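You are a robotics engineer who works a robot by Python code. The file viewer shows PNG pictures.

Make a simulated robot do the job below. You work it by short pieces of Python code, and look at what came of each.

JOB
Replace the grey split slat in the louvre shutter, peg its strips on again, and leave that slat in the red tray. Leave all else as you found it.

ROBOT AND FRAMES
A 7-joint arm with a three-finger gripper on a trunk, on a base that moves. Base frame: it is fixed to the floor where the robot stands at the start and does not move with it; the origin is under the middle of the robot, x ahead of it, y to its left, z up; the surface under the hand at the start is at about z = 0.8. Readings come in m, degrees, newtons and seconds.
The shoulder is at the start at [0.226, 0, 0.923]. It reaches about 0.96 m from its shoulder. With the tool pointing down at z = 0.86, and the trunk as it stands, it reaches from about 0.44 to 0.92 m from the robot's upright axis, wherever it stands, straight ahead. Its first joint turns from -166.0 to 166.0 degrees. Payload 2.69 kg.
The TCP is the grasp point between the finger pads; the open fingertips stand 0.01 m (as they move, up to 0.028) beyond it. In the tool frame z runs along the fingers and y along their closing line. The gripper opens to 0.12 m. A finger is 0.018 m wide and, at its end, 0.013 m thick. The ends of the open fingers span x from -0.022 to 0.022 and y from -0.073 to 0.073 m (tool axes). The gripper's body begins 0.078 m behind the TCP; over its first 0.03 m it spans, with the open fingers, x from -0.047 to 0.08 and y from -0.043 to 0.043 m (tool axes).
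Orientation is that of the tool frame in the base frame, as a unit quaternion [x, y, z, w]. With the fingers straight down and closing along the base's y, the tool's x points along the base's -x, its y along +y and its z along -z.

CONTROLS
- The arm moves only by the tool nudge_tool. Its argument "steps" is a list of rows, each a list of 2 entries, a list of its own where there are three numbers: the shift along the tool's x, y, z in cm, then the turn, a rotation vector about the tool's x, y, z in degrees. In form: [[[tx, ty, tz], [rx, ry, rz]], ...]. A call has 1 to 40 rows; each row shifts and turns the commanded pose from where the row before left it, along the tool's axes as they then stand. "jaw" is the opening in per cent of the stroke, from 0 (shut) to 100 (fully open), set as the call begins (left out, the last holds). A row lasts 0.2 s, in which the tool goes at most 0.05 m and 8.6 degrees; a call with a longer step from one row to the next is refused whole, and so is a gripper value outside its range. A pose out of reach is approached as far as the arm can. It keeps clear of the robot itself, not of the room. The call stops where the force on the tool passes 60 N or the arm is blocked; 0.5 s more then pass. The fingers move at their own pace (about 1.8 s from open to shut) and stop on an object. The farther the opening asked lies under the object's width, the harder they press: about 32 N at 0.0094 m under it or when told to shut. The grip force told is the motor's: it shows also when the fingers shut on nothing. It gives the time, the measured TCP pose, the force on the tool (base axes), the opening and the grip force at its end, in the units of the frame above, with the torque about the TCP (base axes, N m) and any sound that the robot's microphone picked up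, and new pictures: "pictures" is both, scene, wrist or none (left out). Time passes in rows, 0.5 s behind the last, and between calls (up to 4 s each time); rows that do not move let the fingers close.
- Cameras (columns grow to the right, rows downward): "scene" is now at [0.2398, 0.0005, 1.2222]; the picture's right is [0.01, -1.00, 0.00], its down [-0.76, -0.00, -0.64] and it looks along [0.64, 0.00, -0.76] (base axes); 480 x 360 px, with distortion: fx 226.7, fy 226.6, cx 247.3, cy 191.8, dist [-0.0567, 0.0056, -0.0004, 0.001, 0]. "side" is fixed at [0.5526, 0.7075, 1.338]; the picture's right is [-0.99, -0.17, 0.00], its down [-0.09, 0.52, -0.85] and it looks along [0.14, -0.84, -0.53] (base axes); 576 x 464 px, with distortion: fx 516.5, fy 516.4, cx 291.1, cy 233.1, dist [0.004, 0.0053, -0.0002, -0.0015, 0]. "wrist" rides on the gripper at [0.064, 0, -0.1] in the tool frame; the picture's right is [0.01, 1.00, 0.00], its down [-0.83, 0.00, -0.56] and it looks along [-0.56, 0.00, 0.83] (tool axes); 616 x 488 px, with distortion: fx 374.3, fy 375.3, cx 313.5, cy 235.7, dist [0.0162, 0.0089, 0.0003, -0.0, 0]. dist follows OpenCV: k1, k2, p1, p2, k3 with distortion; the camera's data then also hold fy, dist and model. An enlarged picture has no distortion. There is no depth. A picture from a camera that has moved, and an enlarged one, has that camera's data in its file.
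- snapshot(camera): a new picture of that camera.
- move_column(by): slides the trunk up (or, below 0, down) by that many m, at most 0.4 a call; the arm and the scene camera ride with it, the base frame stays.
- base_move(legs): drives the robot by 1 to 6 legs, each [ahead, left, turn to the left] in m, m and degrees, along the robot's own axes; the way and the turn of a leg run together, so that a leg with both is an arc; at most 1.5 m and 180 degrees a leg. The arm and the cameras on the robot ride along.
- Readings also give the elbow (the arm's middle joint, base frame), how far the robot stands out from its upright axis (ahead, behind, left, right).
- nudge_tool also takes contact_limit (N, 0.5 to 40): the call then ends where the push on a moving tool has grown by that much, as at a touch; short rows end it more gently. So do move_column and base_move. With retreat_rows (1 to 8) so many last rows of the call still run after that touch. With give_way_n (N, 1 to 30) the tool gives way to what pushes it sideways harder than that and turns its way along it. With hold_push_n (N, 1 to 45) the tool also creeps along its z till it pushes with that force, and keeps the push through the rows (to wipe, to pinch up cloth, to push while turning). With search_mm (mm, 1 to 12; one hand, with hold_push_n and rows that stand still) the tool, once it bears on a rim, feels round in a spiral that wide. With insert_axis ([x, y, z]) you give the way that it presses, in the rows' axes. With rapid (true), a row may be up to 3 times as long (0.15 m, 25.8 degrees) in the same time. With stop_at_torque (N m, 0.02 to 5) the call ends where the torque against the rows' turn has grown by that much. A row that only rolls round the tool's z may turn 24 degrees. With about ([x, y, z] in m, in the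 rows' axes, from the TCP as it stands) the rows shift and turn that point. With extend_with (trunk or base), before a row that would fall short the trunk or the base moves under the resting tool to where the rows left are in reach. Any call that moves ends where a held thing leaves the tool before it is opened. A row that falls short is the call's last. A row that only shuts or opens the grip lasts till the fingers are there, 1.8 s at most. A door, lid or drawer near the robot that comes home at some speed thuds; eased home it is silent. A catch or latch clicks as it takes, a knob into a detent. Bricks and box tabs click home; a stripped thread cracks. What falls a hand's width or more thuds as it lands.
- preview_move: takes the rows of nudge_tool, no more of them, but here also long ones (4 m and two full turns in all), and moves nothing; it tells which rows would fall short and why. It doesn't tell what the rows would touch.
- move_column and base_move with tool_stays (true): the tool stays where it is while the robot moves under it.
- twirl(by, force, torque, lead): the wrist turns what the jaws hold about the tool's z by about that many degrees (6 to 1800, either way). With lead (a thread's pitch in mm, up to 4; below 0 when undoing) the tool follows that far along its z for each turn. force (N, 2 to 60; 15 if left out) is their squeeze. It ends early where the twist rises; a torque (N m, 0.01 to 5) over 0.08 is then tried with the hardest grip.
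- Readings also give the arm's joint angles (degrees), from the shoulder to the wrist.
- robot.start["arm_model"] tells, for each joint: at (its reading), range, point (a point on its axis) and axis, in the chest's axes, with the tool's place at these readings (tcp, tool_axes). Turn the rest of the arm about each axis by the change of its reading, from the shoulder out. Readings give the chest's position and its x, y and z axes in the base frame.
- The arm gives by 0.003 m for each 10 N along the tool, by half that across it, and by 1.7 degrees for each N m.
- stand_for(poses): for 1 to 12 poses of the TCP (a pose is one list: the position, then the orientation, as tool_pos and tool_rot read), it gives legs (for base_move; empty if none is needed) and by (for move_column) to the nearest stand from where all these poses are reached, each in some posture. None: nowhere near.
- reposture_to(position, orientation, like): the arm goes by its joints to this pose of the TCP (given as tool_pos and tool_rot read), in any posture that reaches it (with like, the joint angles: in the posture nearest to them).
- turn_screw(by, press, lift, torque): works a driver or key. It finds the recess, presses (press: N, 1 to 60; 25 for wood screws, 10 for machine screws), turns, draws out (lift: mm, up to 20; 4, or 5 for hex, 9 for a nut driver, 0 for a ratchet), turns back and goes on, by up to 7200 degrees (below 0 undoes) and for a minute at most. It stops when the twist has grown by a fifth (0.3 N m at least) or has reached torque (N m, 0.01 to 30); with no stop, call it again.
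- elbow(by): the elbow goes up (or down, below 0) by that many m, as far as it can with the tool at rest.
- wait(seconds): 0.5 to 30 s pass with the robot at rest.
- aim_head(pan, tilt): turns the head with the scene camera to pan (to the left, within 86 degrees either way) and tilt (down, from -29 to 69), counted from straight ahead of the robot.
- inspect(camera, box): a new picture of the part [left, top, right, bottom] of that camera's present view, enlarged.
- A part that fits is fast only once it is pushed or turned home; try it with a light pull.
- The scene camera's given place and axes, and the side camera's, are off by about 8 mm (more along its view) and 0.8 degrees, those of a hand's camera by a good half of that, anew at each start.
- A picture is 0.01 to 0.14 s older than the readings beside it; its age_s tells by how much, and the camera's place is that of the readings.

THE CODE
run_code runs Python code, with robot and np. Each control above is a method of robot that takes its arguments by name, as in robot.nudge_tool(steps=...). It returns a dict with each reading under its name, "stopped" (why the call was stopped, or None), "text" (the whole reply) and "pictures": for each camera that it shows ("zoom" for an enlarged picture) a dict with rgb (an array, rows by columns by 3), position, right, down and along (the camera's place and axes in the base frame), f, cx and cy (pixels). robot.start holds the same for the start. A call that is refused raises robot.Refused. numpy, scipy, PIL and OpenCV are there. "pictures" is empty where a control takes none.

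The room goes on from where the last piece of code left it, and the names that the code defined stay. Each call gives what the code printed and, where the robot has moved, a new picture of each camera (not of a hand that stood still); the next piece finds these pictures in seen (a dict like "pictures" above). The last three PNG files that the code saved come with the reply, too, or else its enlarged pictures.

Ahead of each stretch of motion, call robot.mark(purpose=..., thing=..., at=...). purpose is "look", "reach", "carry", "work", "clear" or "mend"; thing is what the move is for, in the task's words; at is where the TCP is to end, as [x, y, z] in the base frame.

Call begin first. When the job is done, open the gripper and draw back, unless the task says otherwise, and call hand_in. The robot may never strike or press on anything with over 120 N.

Request:
begin()

```text
The code runs in /workdir/runs/start0.
t: 0.0
tool_pos: [0.4722, 0.1554, 1.0486]
tool_rot: [0.0, 1.0, 0.0, 0.0]
force: [0.0, -0.2, 0.0]
torque: [-0.02, 0.0, 0.0]
grip_width: 0.1201
grasp_force: 0.0
joint angles: [35.6, 117.1, -44.7, 111.1, -43.8, 115.2, -82.1]
elbow: [0.4896, -0.16, 1.1087]
trunk travel left (down, up): [-0.5, 0.113]
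robot x, y, heading: [0.0025, -0.0022, -0.0]
stands out: [0.562, 0.306, 0.306, 0.306]
chest position: [0.1264, 0.0009, 0.9238]
chest axes: [[1.0, 0.0, 0.0], [0.0, 1.0, 0.0], [0.0, 0.0, 1.0]]
head pan, tilt: [0.3, 49.9]
at 0 s; pictures: scene, wrist, side
```

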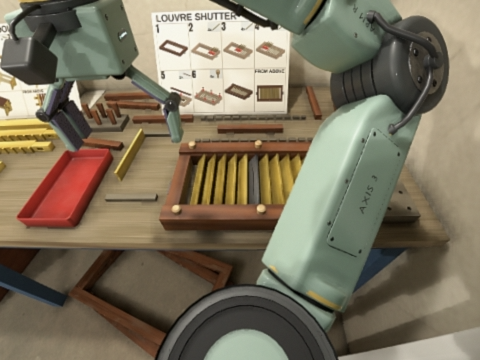

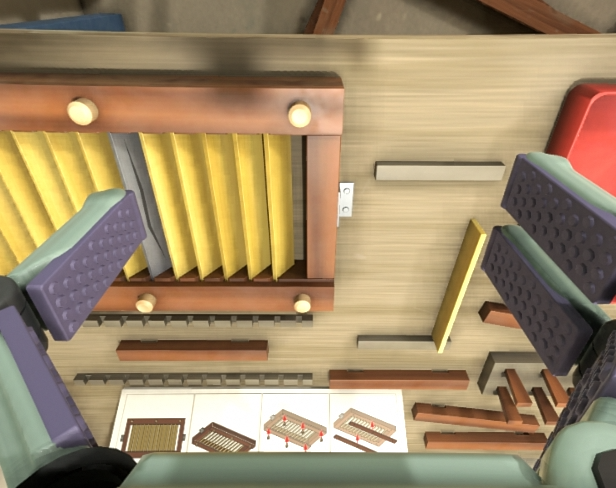

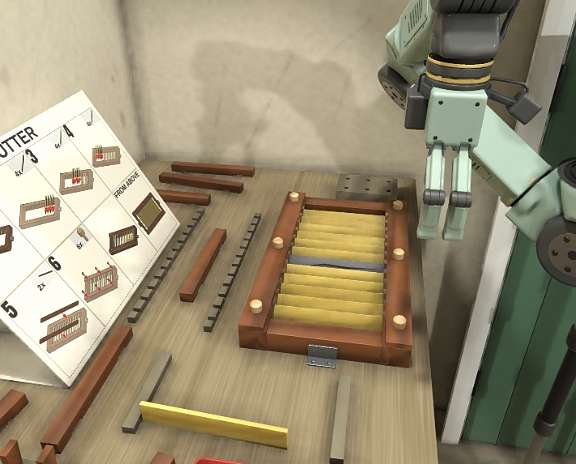

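```python
from PIL import Image
import json
def save(p,name):
    Image.fromarray(p['rgb']).save(name)
r=robot.inspect(camera='scene',box=[140,0,300,120]); save(r['pictures']['zoom'],'a.png')
print({k:v for k,v in r['pictures']['zoom'].items() if k!='rgb'}, r['pictures']['zoom']['rgb'].shape)
r=robot.inspect(camera='side',box=[220,160,440,380]); save(r['pictures']['zoom'],'b.png')
r=robot.inspect(camera='side',box=[0,80,200,400]); save(r['pictures']['zoom'],'c.png')
print(robot.start.keys())
print(robot.start['arm_model'])
print(robot.start['text'])
```

```text
{'position': array([2.3980e-01, 5.0000e-04, 1.2222e+00]), 'right': array([ 0.0055, -1.    ,  0.    ]), 'down': array([-0.7647, -0.0042, -0.6443]), 'along': array([ 0.6443,  0.0035, -0.7647]), 'f': 623.4, 'cx': 320.7, 'cy': 557.0, 'age_s': 0.05} (358, 480, 3)
dict_keys(['stopped', 'text', 't', 'tool_pos', 'tool_rot', 'force', 'torque', 'grip_width', 'grasp_force', 'joint angles', 'elbow', 'trunk travel left (down, up)', 'robot x, y, heading', 'stands out', 'chest position', 'chest axes', 'head pan, tilt', 'pictures', 'arm_model'])
{'at': [35.56, 117.13, -44.72, 111.13, -43.79, 115.16, -82.07], 'range': [[-164.0, 164.0], [-66.0, 124.0], [-147.0, 147.0], [2.0, 147.0], [-164.0, 164.0], [-115.0, 115.0], [-172.0, 172.0]], 'point': [[0.1, 0.0, 0.1], [0.1, 0.0, 0.0], [0.1782, -0.0559, 0.0493], [0.3658, -0.1595, 0.1865], [0.377, -0.0636, 0.2586], [0.3464, 0.1559, 0.3627], [0.3464, 0.1559, 0.2927]], 'axis': [[0.0, 0.0, -1.0], [-0.5815, -0.8135, 0.0], [0.724, -0.5175, 0.4561], [-0.6743, -0.3914, 0.6262], [-0.1253, 0.8963, 0.4254], [-0.9904, -0.1383, -0.0002], [0.0001, 0.0002, -1.0]], 'slides': [False, False, False, False, False, False, False], 'tcp': [0.3464, 0.1559, 0.1273], 'tool_axes': [[-1.0, -0.0004, -0.0001], [-0.0004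, 1.0, 0.0002], [0.0001, 0.0002, -1.0]]}
t: 0.0
tool_pos: [0.4722, 0.1554, 1.0486]
tool_rot: [0.0, 1.0, 0.0, 0.0]
force: [0.0, -0.2, 0.0]
torque: [-0.02, 0.0, 0.0]
grip_width: 0.1201
grasp_force: 0.0
joint angles: [35.6, 117.1, -44.7, 111.1, -43.8, 115.2, -82.1]
elbow: [0.4896, -0.16, 1.1087]
trunk travel left (down, up): [-0.5, 0.113]
robot x, y, heading: [0.0025, -0.0022, -0.0]
stands out: [0.562, 0.306, 0.306, 0.306]
chest position: [0.1264, 0.0009, 0.9238]
chest axes: [[1.0, 0.0, 0.0], [0.0, 1.0, 0.0], [0.0, 0.0, 1.0]]
head pan, tilt: [0.3, 49.9]
at 0 s; pictures: a.png, b.png, c.png
```

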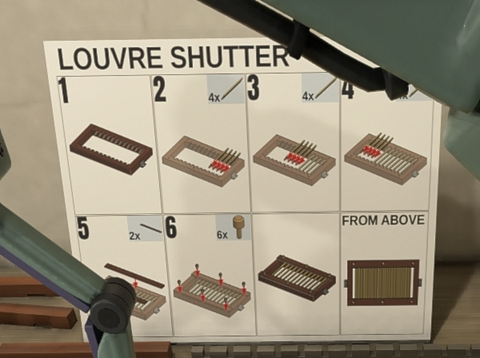

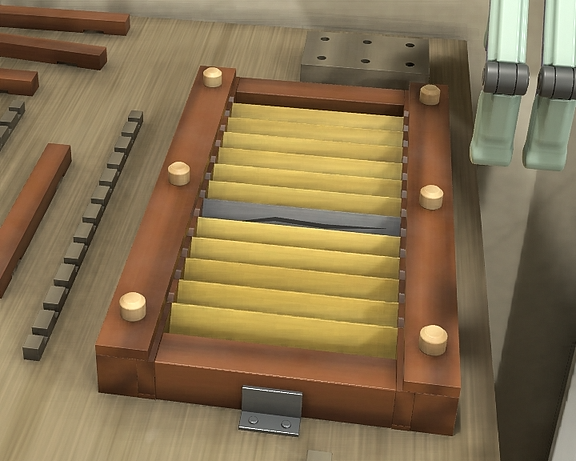

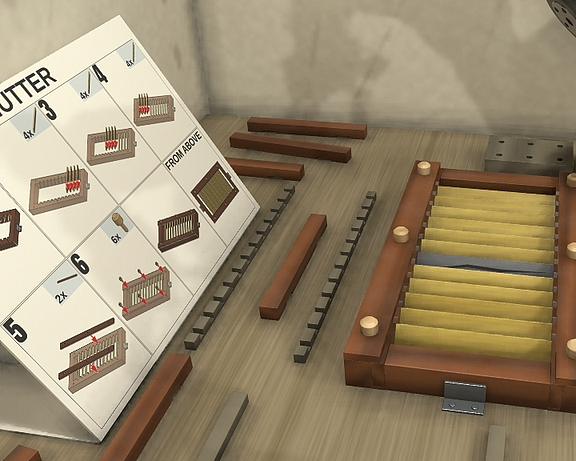

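```python
def zoom(cam,box,name):
    r=robot.inspect(camera=cam,box=box); p=r['pictures']['zoom']; save(p,name); return p
z1=zoom('scene',[155,66,225,116],'a.png')
z2=zoom('scene',[150,10,240,70],'b.png')
z3=zoom('scene',[150,130,310,240],'c.png')
```

```text
at 0 s; pictures: a.png, b.png, c.png
```

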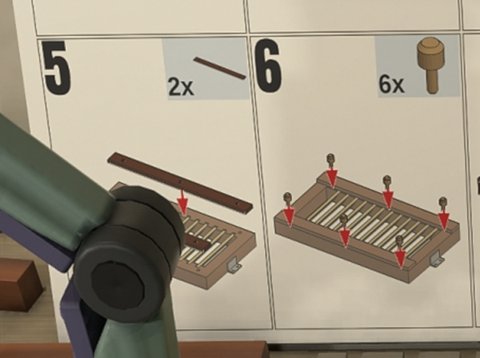

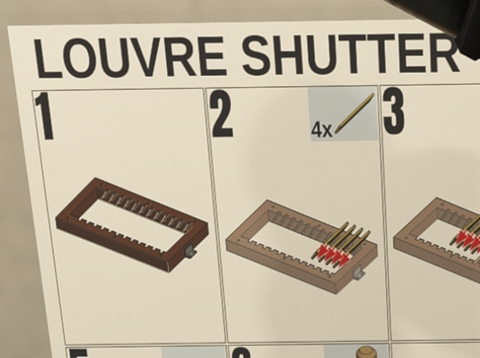

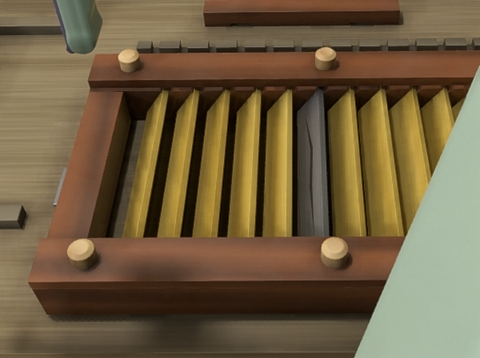

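```python
w1=zoom('wrist',[0,60,360,330],'a.png')
w2=zoom('wrist',[330,140,560,370],'b.png')
w3=zoom('wrist',[60,200,220,330],'c.png')
```

```text
at 0 s; pictures: a.png, b.png, c.png
```

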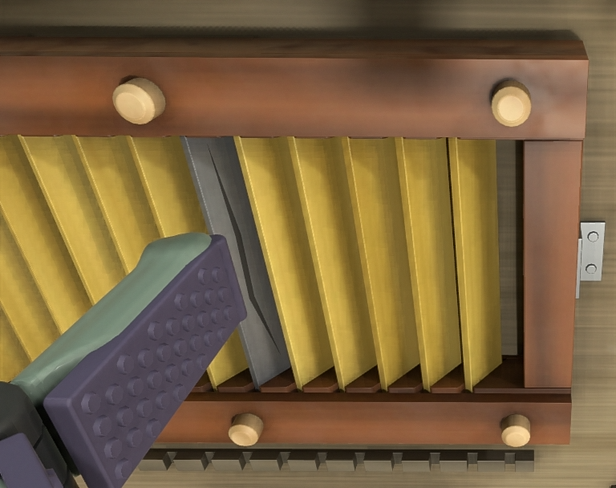

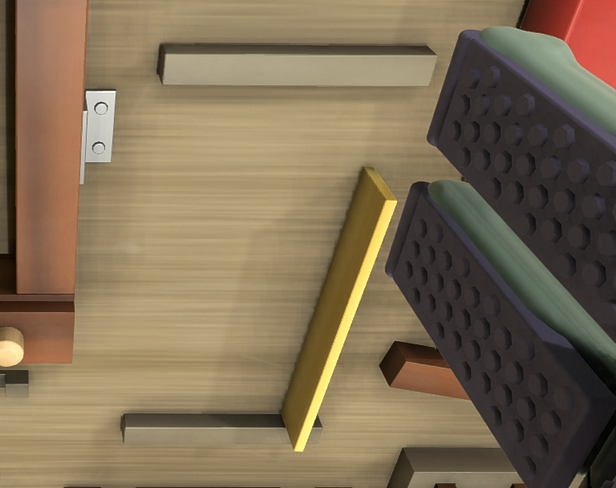

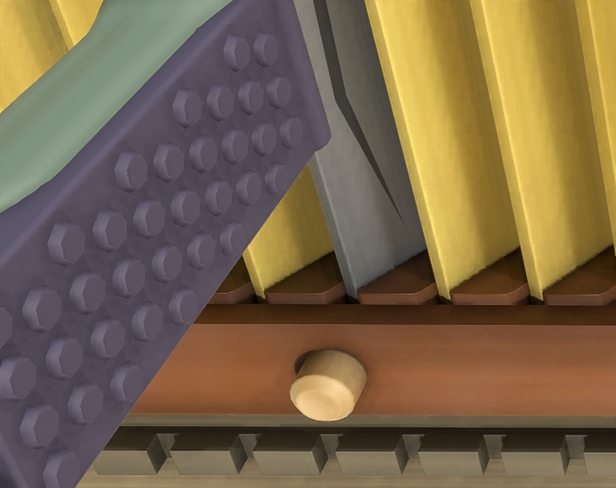

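```python
s1=zoom('side',[320,160,420,240],'a.png')
s2=zoom('side',[110,330,370,464],'b.png')
s3=zoom('side',[330,280,430,370],'c.png')
```

```text
at 0 s; pictures: a.png, b.png, c.png
```

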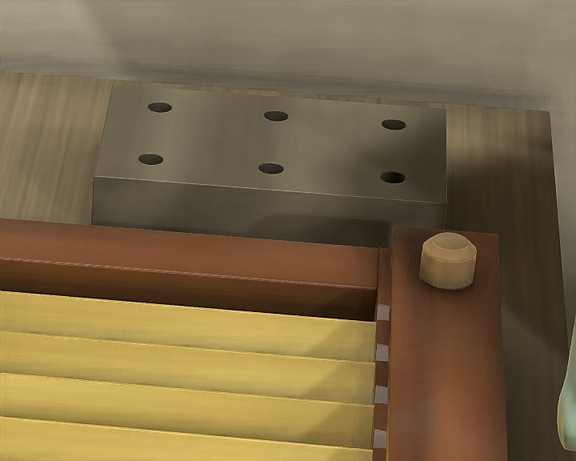

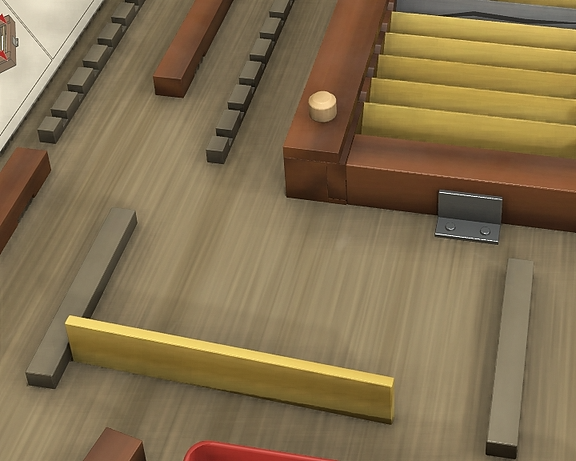

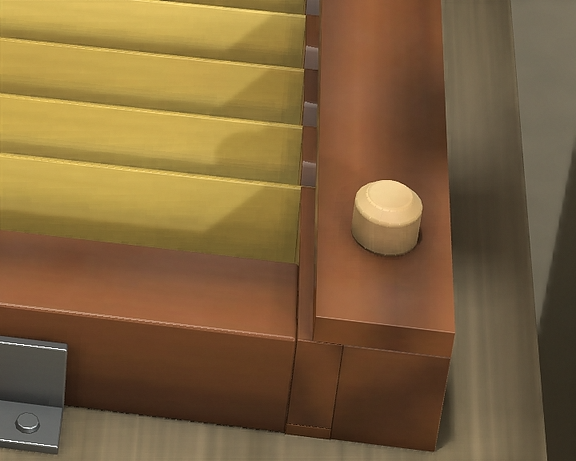

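```python
import cv2
from scipy.spatial.transform import Rotation as Rot
from scipy.optimize import least_squares
np.set_printoptions(precision=4,suppress=True,linewidth=160)
def ray(p,u,v):
    if 'dist' in p and p['dist'] is not None:
        K=np.array([[p['f'],0,p['cx']],[0,p.get('fy',p['f']),p['cy']],[0,0,1.]])
        x,y=cv2.undistortPoints(np.array([[[u,v]]],float),K,np.array(p['dist'],float))[0,0]
    else:
        x=(u-p['cx'])/p['f']; y=(v-p['cy'])/p['f']
    d=np.array(p['right'])*x+np.array(p['down'])*y+np.array(p['along'])
    return np.array(p['position']),d/np.linalg.norm(d)
def onz(p,u,v,z):
    o,d=ray(p,u,v); return o+d*(z-o[2])/d[2]
def tri(*obs):
    A=np.zeros((3,3));b=np.zeros(3);rs=[]
    for p,u,v in obs:
        o,d=ray(p,u,v);M=np.eye(3)-np.outer(d,d);A+=M;b+=M@o;rs.append((o,M))
    X=np.linalg.solve(A,b)
    return X,np.array([np.linalg.norm(M@(X-o)) for o,M in rs])
def proj(p,X):
    X=np.atleast_2d(X)-np.array(p['position'])
    x=X@np.array(p['right']);y=X@np.array(p['down']);z=X@np.array(p['along'])
    x=x/z;y=y/z
    if 'dist' in p and p['dist'] is not None:
        k1,k2,p1,p2,k3=p['dist'];r2=x*x+y*y;c=1+k1*r2+k2*r2**2+k3*r2**3
        x,y=x*c+2*p1*x*y+p2*(r2+2*x*x),y*c+p1*(r2+2*y*y)+2*p2*x*y
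    return np.stack([p['cx']+p['f']*x,p['cy']+p.get('fy',p['f'])*y],1)
P0=robot.start['pictures']
for k in P0: print(k,{a:b for a,b in P0[k].items() if a!='rgb'})
sA=zoom('side',[220,160,440,380],'a.png')
print('peg near-left',tri((z3,80,247),(w1,511,105),(sA,433,333)))
print('peg near-mid',tri((z3,334,246),(w1,133,102),(sA,431,191)))
print('peg far-left',tri((z3,128,55),(w1,517,436),(sA,132,300)))
print('peg far-mid',tri((z3,325,53),(w1,243,435),(sA,178,168)))
```

```text
scene {'position': array([0.2398, 0.0005, 1.2222]), 'right': array([ 0.0055, -1.    ,  0.    ]), 'down': array([-0.7647, -0.0042, -0.6443]), 'along': array([ 0.6443,  0.0035, -0.7647]), 'f': 226.7, 'cx': 247.3, 'cy': 191.8, 'fy': 226.6, 'dist': array([-0.0567,  0.0056, -0.0004,  0.001 ,  0.    ]), 'model': 'radial', 'age_s': 0.05}
wrist {'position': array([0.4061, 0.1535, 1.1494]), 'right': array([-0.0067,  1.    , -0.0014]), 'down': array([0.8312, 0.0064, 0.556 ]), 'along': array([ 0.556 ,  0.0026, -0.8312]), 'f': 374.3, 'cx': 313.5, 'cy': 235.7, 'fy': 375.3, 'dist': array([ 0.0162,  0.0089,  0.0003, -0.    ,  0.    ]), 'model': 'radial', 'age_s': 0.027}
side {'position': array([0.5526, 0.7075, 1.338 ]), 'right': array([-0.9858, -0.1678,  0.    ]), 'down': array([-0.089 ,  0.523 , -0.8477]), 'along': array([ 0.1423, -0.8357, -0.5305]), 'f': 516.5, 'cx': 291.1, 'cy': 233.1, 'fy': 516.4, 'dist': array([ 0.004 ,  0.0053, -0.0002, -0.0015,  0.    ]), 'model': 'radial', 'age_s': 0.105}
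peg near-left (array([0.4956, 0.1437, 0.8586]), array([0.0069, 0.0061, 0.0028]))
peg near-mid (array([ 0.4955, -0.0238,  0.8608]), array([0.0071, 0.0066, 0.0032]))
peg far-left (array([0.7003, 0.1444, 0.8573]), array([0.0064, 0.0054, 0.0016]))
peg far-mid (array([ 0.7   , -0.0249,  0.8592]), array([0.0073, 0.0065, 0.0027]))
at 0 s; pictures: a.png
```

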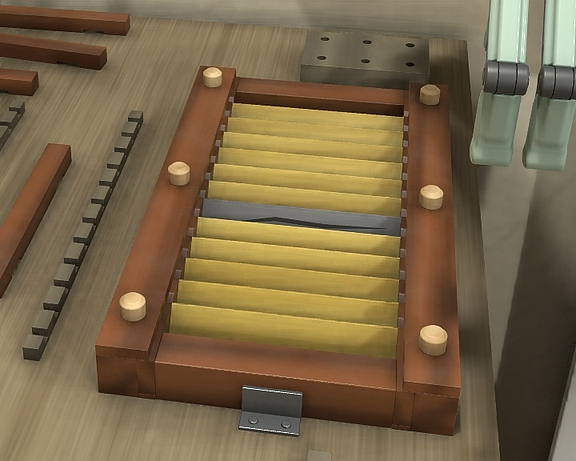

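```python
S=P0['side'];W=P0['wrist'];C=P0['scene']
for n,(u,v) in dict(nl=(433,333),nm=(431,191),nr=(429,90),fl=(132,300),fm=(178,168),fr=(212,72)).items():
    print(n,onz(sA,u,v,0.859))
for (u,v) in [(160,107),(276,116),(394,124),(150,159),(271,168),(392,177)]:
    print('hole',onz(s1,u,v,0.82),onz(s1,u,v,0.83))
print('slat top near',tri((s2,393,381),(w2,390,202)))
print('slat top far',tri((s2,68,320),(w2,299,450)))
print('slat bot near',tri((s2,392,422),(w2,364,168)))
print('bar near, top corner',tri((s2,487,442),(w2,432,85)), tri((s2,509,259),(w2,166,85)))
print('bar far',tri((s2,27,372),(w2,320,443)), tri((s2,113,208),(w2,124,443)))
print('strip corner',tri((s3,454,332),(w1,588,59)),tri((s3,316,317),(w1,585,139)))
c1=zoom('scene',[0,80,180,240],'a.png')
c2=zoom('scene',[360,160,460,250],'b.png')
c3=zoom('side',[270,235,400,290],'c.png')
```

```text
nl [0.496  0.1485 0.859 ]
nm [ 0.4964 -0.0211  0.859 ]
nr [ 0.4972 -0.1893  0.859 ]
fl [0.6994 0.1489 0.859 ]
fm [ 0.6999 -0.0204  0.859 ]
fr [ 0.7    -0.1908  0.859 ]
hole [ 0.6037 -0.3608  0.82  ] [ 0.6027 -0.3402  0.83  ]
hole [ 0.5581 -0.3604  0.82  ] [ 0.558  -0.3398  0.83  ]
hole [ 0.5123 -0.3611  0.82  ] [ 0.5131 -0.3405  0.83  ]
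hole [ 0.604 -0.315  0.82 ] [ 0.603  -0.2953  0.83  ]
hole [ 0.558  -0.3152  0.82  ] [ 0.5579 -0.2955  0.83  ]
hole [ 0.5126 -0.3154  0.82  ] [ 0.5134 -0.2957  0.83  ]
slat top near (array([0.6204, 0.3287, 0.8277]), array([0.0009, 0.0009]))
slat top far (array([0.8035, 0.3202, 0.8276]), array([0.001, 0.001]))
slat bot near (array([0.6214, 0.3285, 0.7934]), array([0.0005, 0.0005]))
bar near, top corner (array([0.5683, 0.3422, 0.8077]), array([0.0016, 0.0016])) (array([0.5685, 0.2174, 0.8082]), array([0.0011, 0.0011]))
bar far (array([0.8205, 0.3425, 0.8082]), array([0.0012, 0.0012])) (array([0.8218, 0.2163, 0.8073]), array([0.0006, 0.0006]))
strip corner (array([0.4753, 0.177 , 0.8401]), array([0.0016, 0.0016])) (array([0.5118, 0.1776, 0.8403]), array([0.0011, 0.0011]))
at 0 s; pictures: a.png, b.png, c.png
```

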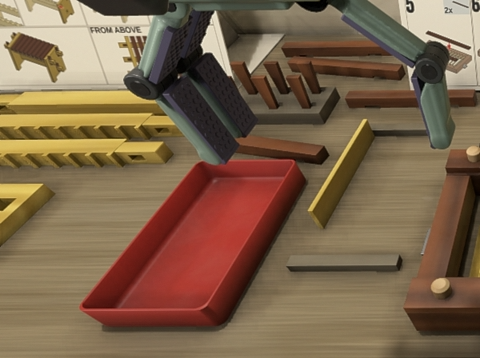

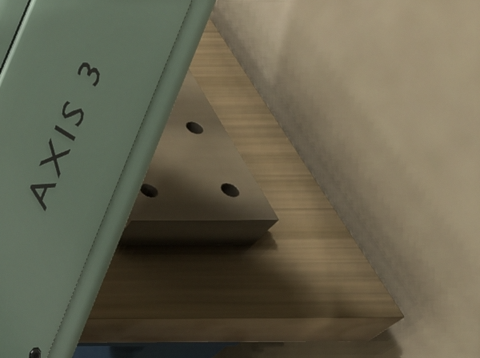

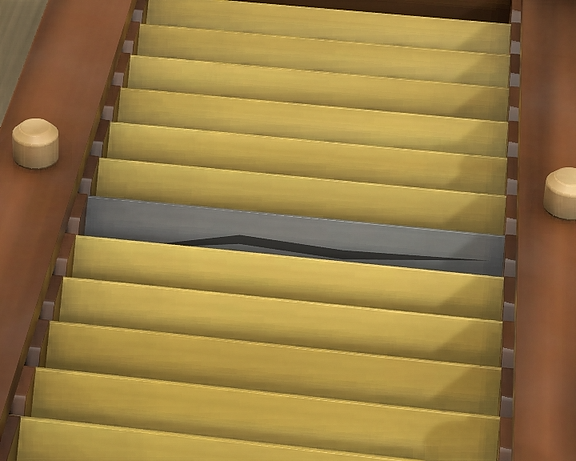

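```python
import pickle,time
SZ={'wrist':(616,488),'scene':(480,360),'side':(576,464)}
def hires(cam,n=3,box=None):
    base=robot.snapshot(camera=cam)['pictures'][cam]
    w,h=SZ[cam]
    l,t,r_,b=box or (0,0,w,h)
    k=float(n)
    tw,th=w/n,h/n
    nx=int(np.ceil((r_-l)/(tw*0.9)));ny=int(np.ceil((b-t)/(th*0.9)))
    out=np.zeros((int((b-t)*k),int((r_-l)*k),3),np.float32);wt=np.zeros(out.shape[:2],np.float32)
    F=base['f']*k;CX=(base['cx']-l+0.5)*k-0.5;CY=(base['cy']-t+0.5)*k-0.5
    for x0 in np.linspace(l,max(l,r_-tw),nx):
        for y0 in np.linspace(t,max(t,b-th),ny):
            bx=[int(x0),int(y0),int(min(w,x0+tw+1)),int(min(h,y0+th+1))]
            z=robot.inspect(camera=cam,box=bx)['pictures']['zoom']
            s=F/z['f']
            M=np.array([[s,0,CX-s*z['cx']],[0,s,CY-s*z['cy']]])
            hh,ww=z['rgb'].shape[:2]
            m=np.outer(np.minimum(np.arange(hh),np.arange(hh)[::-1]).clip(0,30),np.minimum(np.arange(ww),np.arange(ww)[::-1]).clip(0,30)).astype(np.float32)
            mi=cv2.warpAffine(m,M,out.shape[1::-1])
            out+=cv2.warpAffine(z['rgb'].astype(np.float32),M,out.shape[1::-1],flags=cv2.INTER_CUBIC,borderMode=cv2.BORDER_REPLICATE)*mi[...,None];wt+=mi
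    rgb=(out/np.maximum(wt,1e-6)[...,None]).clip(0,255).astype(np.uint8)
    return dict(rgb=rgb,position=base['position'],right=base['right'],down=base['down'],along=base['along'],f=F,cx=CX,cy=CY,cam=cam)
t0=time.time()
V={}
V['w0']=hires('wrist',4); print(time.time()-t0)
V['w0']['tp']=np.array(robot.start['tool_pos']);V['w0']['tq']=np.array(robot.start['tool_rot']);V['w0']['gw']=0.1201
V['s0']=hires('side',5,(100,150,450,464))
V['c0']=hires('scene',5,(0,70,480,260))
print(time.time()-t0)
save(V['w0'],'a.png');save(V['s0'],'b.png')
print(repr(robot.start['tool_pos']),repr(robot.start['tool_rot']),repr(W['position'].tolist()),W['right'].tolist())
```

```text
74.02582454681396
109.37563180923462
[0.4722, 0.1554, 1.0486] [0.0, 1.0, 0.0, 0.0] [0.4061, 0.1535, 1.1494] [-0.0067, 1.0, -0.0014]
at 0 s; pictures: b.png
```

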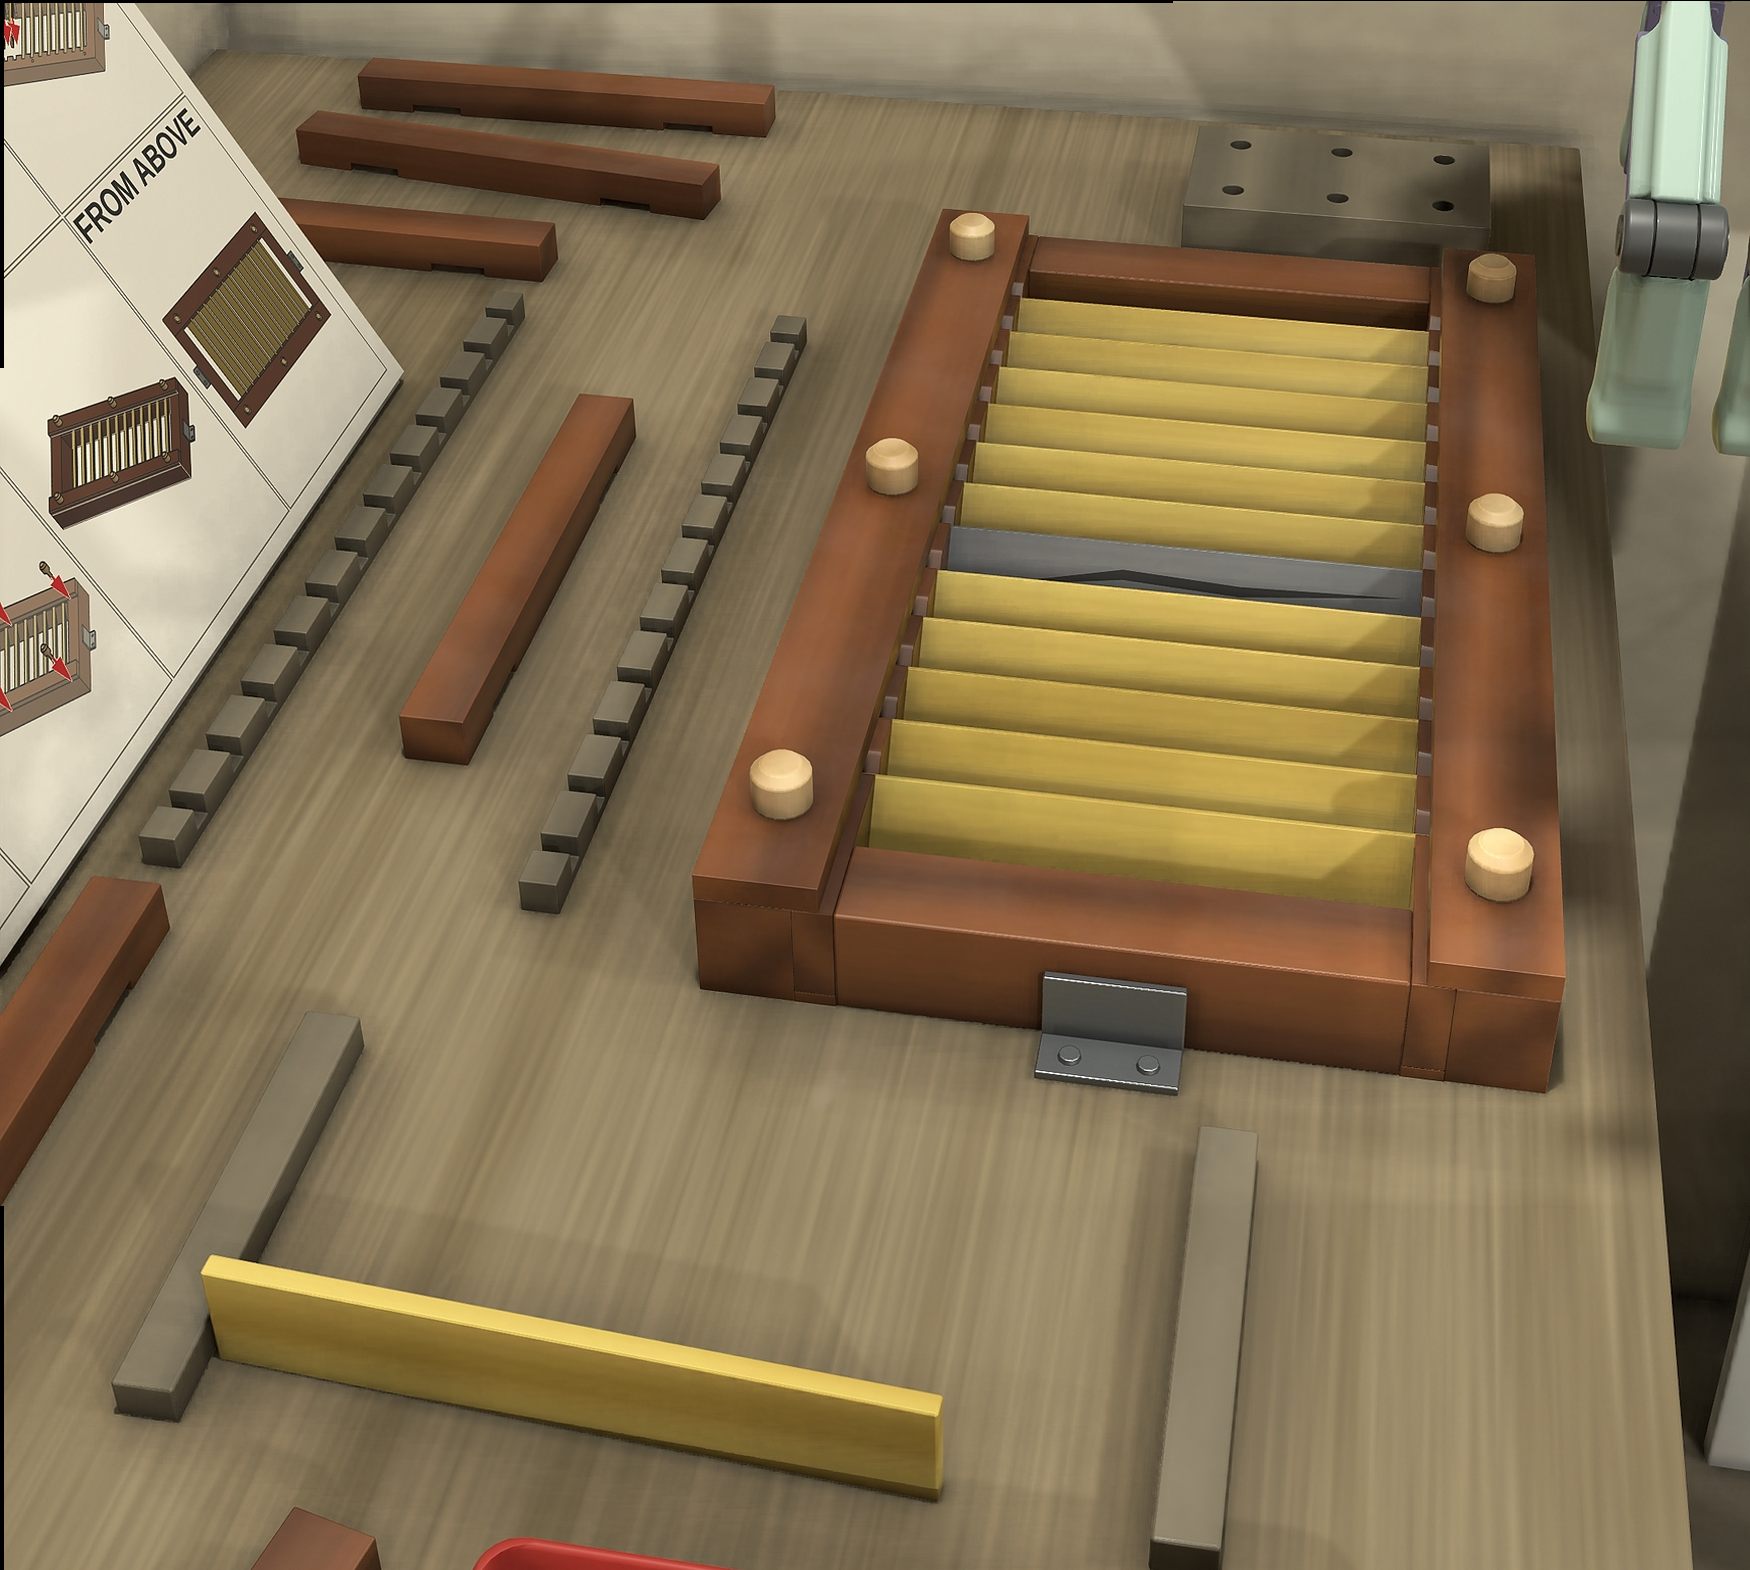

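```python
def crop(p,box,name=None,s=1.0):
    l,t,r_,b=box
    q=dict(p); im=p['rgb'][t:b,l:r_]
    if s!=1: im=cv2.resize(im,None,fx=s,fy=s,interpolation=cv2.INTER_CUBIC if s>1 else cv2.INTER_AREA)
    q['rgb']=im;q['f']=p['f']*s;q['cx']=(p['cx']-l+0.5)*s-0.5;q['cy']=(p['cy']-t+0.5)*s-0.5
    if name: save(q,name)
    return q
wa=crop(V['w0'],(0,250,1500,1400),'a.png')
wb=crop(V['w0'],(1264,500,2464,1650),'b.png')
```

```text
at 0 s; pictures: a.png, b.png
```

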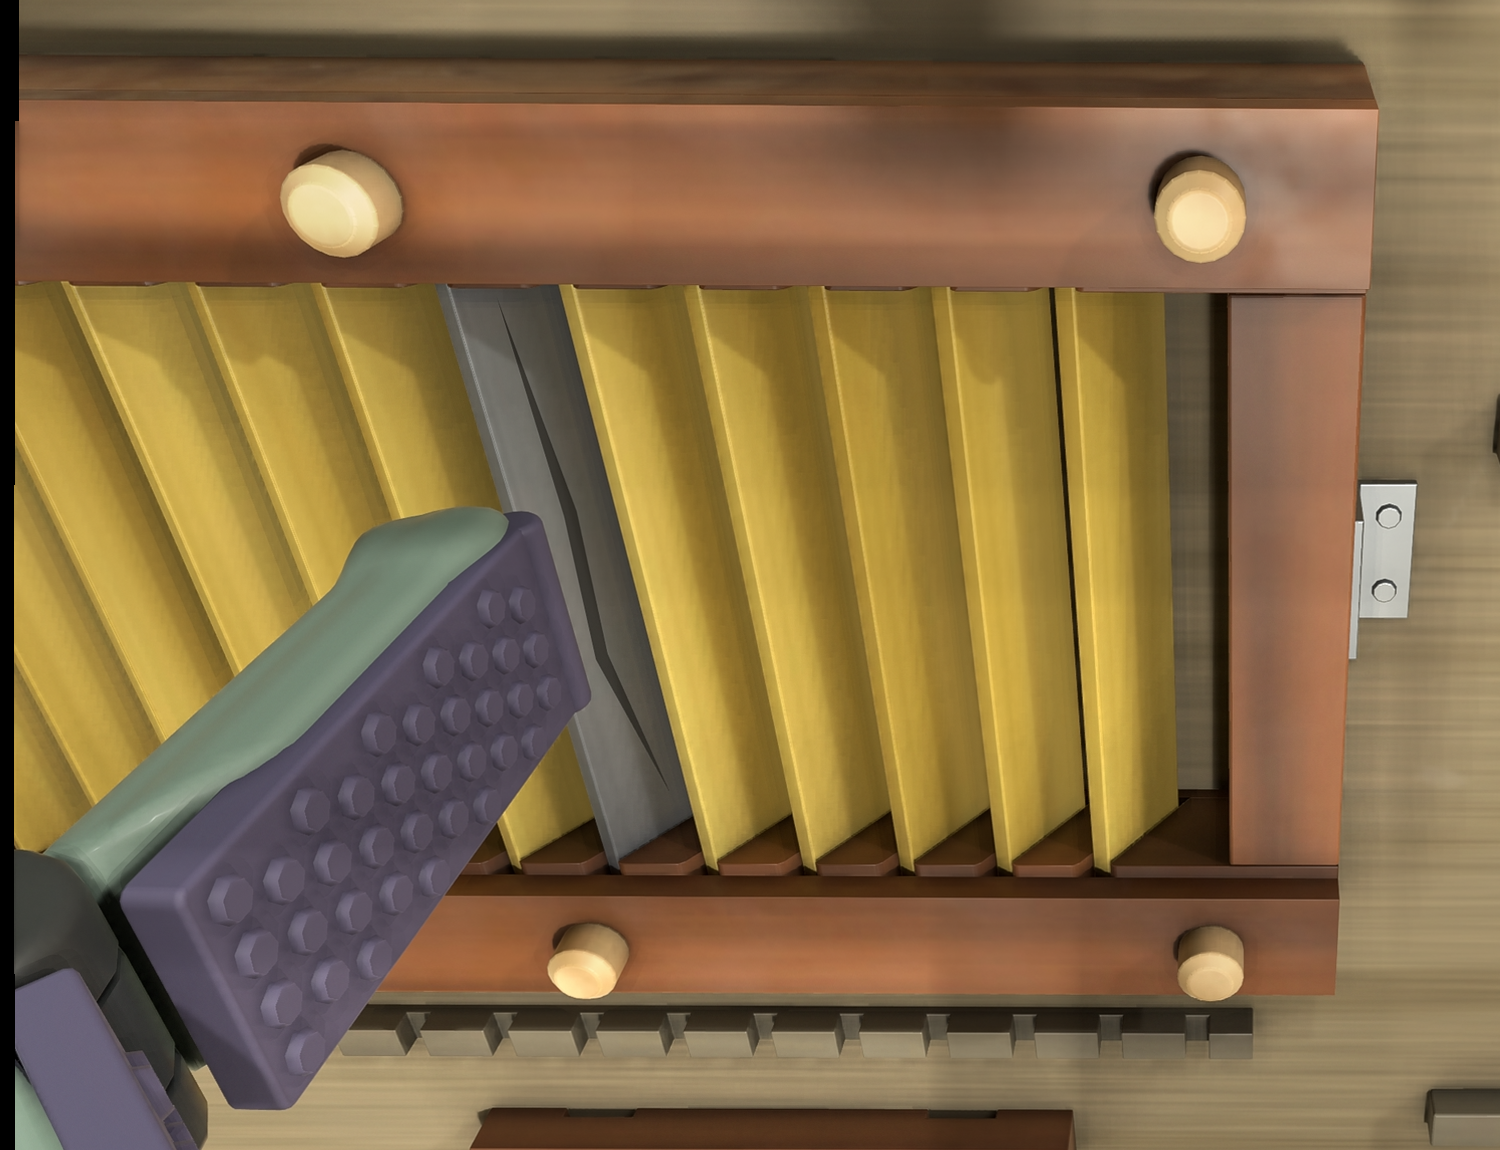

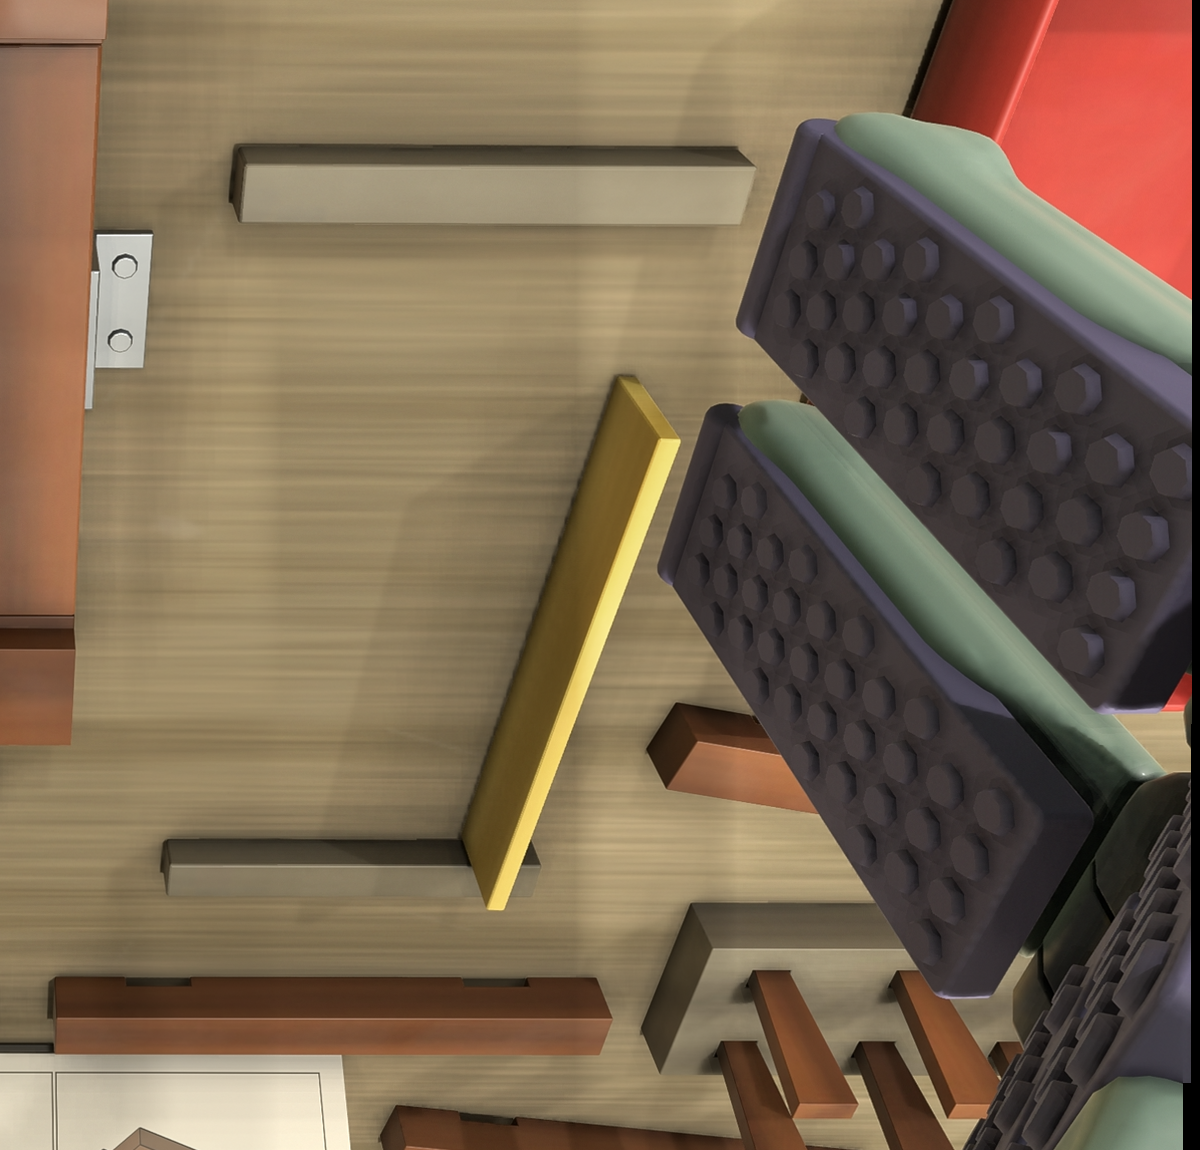

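```python
from scipy.spatial.transform import Slerp
RD=Rot.from_quat([0,1,0,0])
def ori(yaw=0,tilt=0):
    # yaw about base z; tilt about base x applied after
    return Rot.from_euler('x',tilt,degrees=True)*Rot.from_euler('z',yaw,degrees=True)*RD
last=robot.start
def cur(): return np.array(last['tool_pos']),Rot.from_quat(last['tool_rot'])
def mkrows(poses,start=None):
    p,R=start or cur(); rows=[]
    for q,Q in poses:
        rows.append([(R.inv().apply(np.array(q)-p)*100).tolist(),np.degrees((R.inv()*Q).as_rotvec()).tolist()]); p,R=np.array(q),Q
    return rows
def plan(wps,start=None,vmax=0.042,wmax=7.5,acc=0.012,blend=0.03,v0=0.004,v1=0.003):
    """wps: list of (pos,Rot[,blend]); returns poses per row on a blended path"""
    p0,R0=start or cur()
    P=[p0]+[np.array(w[0],float) for w in wps];Rs=[R0]+[w[1] for w in wps]
    B=[0]+[(w[2] if len(w)>2 else blend) for w in wps]
    rv=[(R*R0.inv()).as_rotvec() for R in Rs]
    k=vmax/np.radians(wmax)
    X=[np.r_[p,k*r] for p,r in zip(P,rv)]
    pts=[X[0]]
    for i in range(1,len(X)-1):
        a,b,c=X[i-1],X[i],X[i+1];la=np.linalg.norm(b-a);lc=np.linalg.norm(c-b)
        fa=1.0 if i==1 else 0.5; fc=1.0 if i==len(X)-2 else 0.5
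        s=b+(a-b)/max(la,1e-9)*min(B[i],la*fa);e=b+(c-b)/max(lc,1e-9)*min(B[i],lc*fc)
        for t in np.linspace(0,1,21): pts.append((1-t)**2*s+2*t*(1-t)*b+t*t*e)
    pts.append(X[-1]);pts=np.array(pts)
    d=np.diff(pts,axis=0)
    ds=np.maximum(np.linalg.norm(d[:,:3],axis=1),np.linalg.norm(d[:,3:],axis=1))+1e-9
    s=np.r_[0,np.cumsum(ds)];L=s[-1]
    n=1
    while True:
        i=np.arange(n);v=np.minimum(np.minimum(v0+acc*i,v1+acc*(n-1-i)),vmax)
        if v.sum()>=L:break
        n+=1
    ss=np.cumsum(v*L/v.sum())
    out=[]
    for t in ss:
        x=np.array([np.interp(t,s,pts[:,j]) for j in range(6)])
        out.append((x[:3],Rot.from_rotvec(x[3:]/k)*R0))
    return out
LOG=[]
def show(r,tag=''):
    R=Rot.from_quat(r['tool_rot']); e=np.degrees((R*RD.inv()).as_rotvec())
    print(tag,'t',r['t'],'pos',r['tool_pos'],'rot',np.round(e,2),'F',r['force'],'T',r['torque'],'gw',r['grip_width'],'gf',r['grasp_force'],'stop',r['stopped'])
    ex=[l for l in r['text'].split('\n') if not l.startswith(('t:','tool_','force:','torque:','grip_w','grasp_f','joint a','elbow','trunk','robot x','stands','chest','head pan'))]
    print('    q',r['joint angles'],'chest z',r['chest position'][2],ex if ex else '')
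def nudge(rows,tag='',**kw):
    global last
    r=robot.nudge_tool(steps=rows,**kw); last=r; LOG.append((tag,{k:v for k,v in r.items() if k!='pictures'})); show(r,tag); return r
def go(wps,tag='',jaw=None,pk={},**kw):
    rows=mkrows(plan(wps,**pk))
    if jaw is not None: kw['jaw']=jaw
    return nudge(rows,tag,**kw)
def prev(wps,pk={}):
    rows=mkrows(plan(wps,**pk)); r=robot.preview_move(steps=rows); print(len(rows),r['text']); return r
def look(name,n=3,box=None,cam='wrist'):
    p=hires(cam,n,box);p['tp']=np.array(last['tool_pos']);p['tq']=np.array(last['tool_rot']);p['gw']=last['grip_width'];V[name]=p;return p
def totool(p,X): return Rot.from_quat(p['tq']).inv().apply(X-p['tp'])
def ony(p,u,v,y):
    o,d=ray(p,u,v);R=Rot.from_quat(p['tq']).inv();o=R.apply(o-p['tp']);d=R.apply(d);return o+d*(y-o[1])/d[1]
print(ony(wa,540,515,-0.06),ony(wa,591,700,-0.06))
print(ony(wb,800,122,0.06),ony(wb,738,328,0.06),ony(wb,707,408,0.06),ony(wb,659,578,0.06))
for u,v in [(1199,217),(322,205),(1209,977),(580,973)]: print(onz(wa,u,v,0.856))
prev([([0.496,0.147,0.925],RD)])
```

```text
[ 0.01   -0.06    0.0087] [-0.0079 -0.06    0.0083]
[0.0234 0.06   0.008 ] [0.0058 0.06   0.0074] [-0.0025  0.06    0.0081] [-0.0204  0.06    0.007 ]
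[0.4908 0.1427 0.856 ]
[ 0.4897 -0.0271  0.856 ]
[0.6942 0.1425 0.856 ]
[ 0.6941 -0.027   0.856 ]
7 every row is in reach
at 0 s; pictures: scene, wrist, side
```

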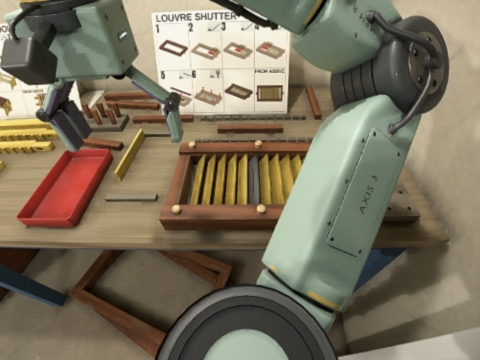

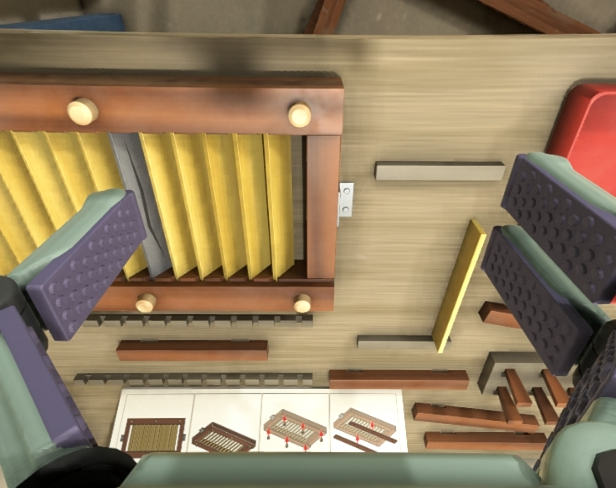

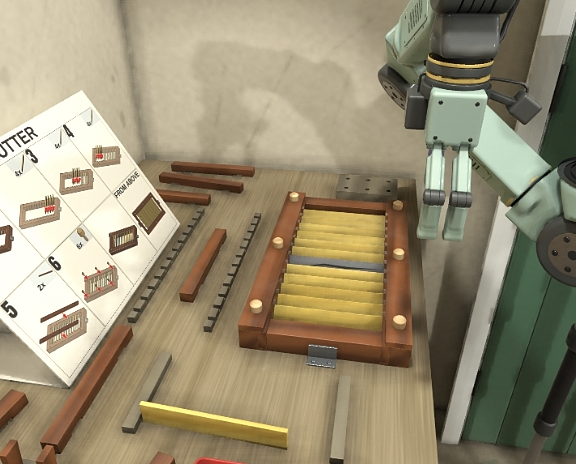

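```python
robot.mark(purpose='reach',thing='near-left peg',at=[0.492,0.143,0.87])
go([([0.492,0.143,0.915],RD)],'above nl',jaw=28,pk=dict(vmax=0.03,acc=0.008))
p=look('w1',3)
save(p,'a.png')
```

```text
above nl t 2.1 pos [0.4919, 0.1447, 0.9174] rot [-0.11  0.    0.  ] F [0.3, 0.4, 0.0] T [0.03, 0.0, 0.02] gw 0.0333 gf 0.1 stop None
    q [42.0, 108.0, -56.7, 127.8, -54.6, 103.0, -84.7] chest z 0.9233 ["joints allow a turn about the tool's z of: [260.0, -90.0]"]
at 2 s; pictures: scene, wrist, side, a.png
```

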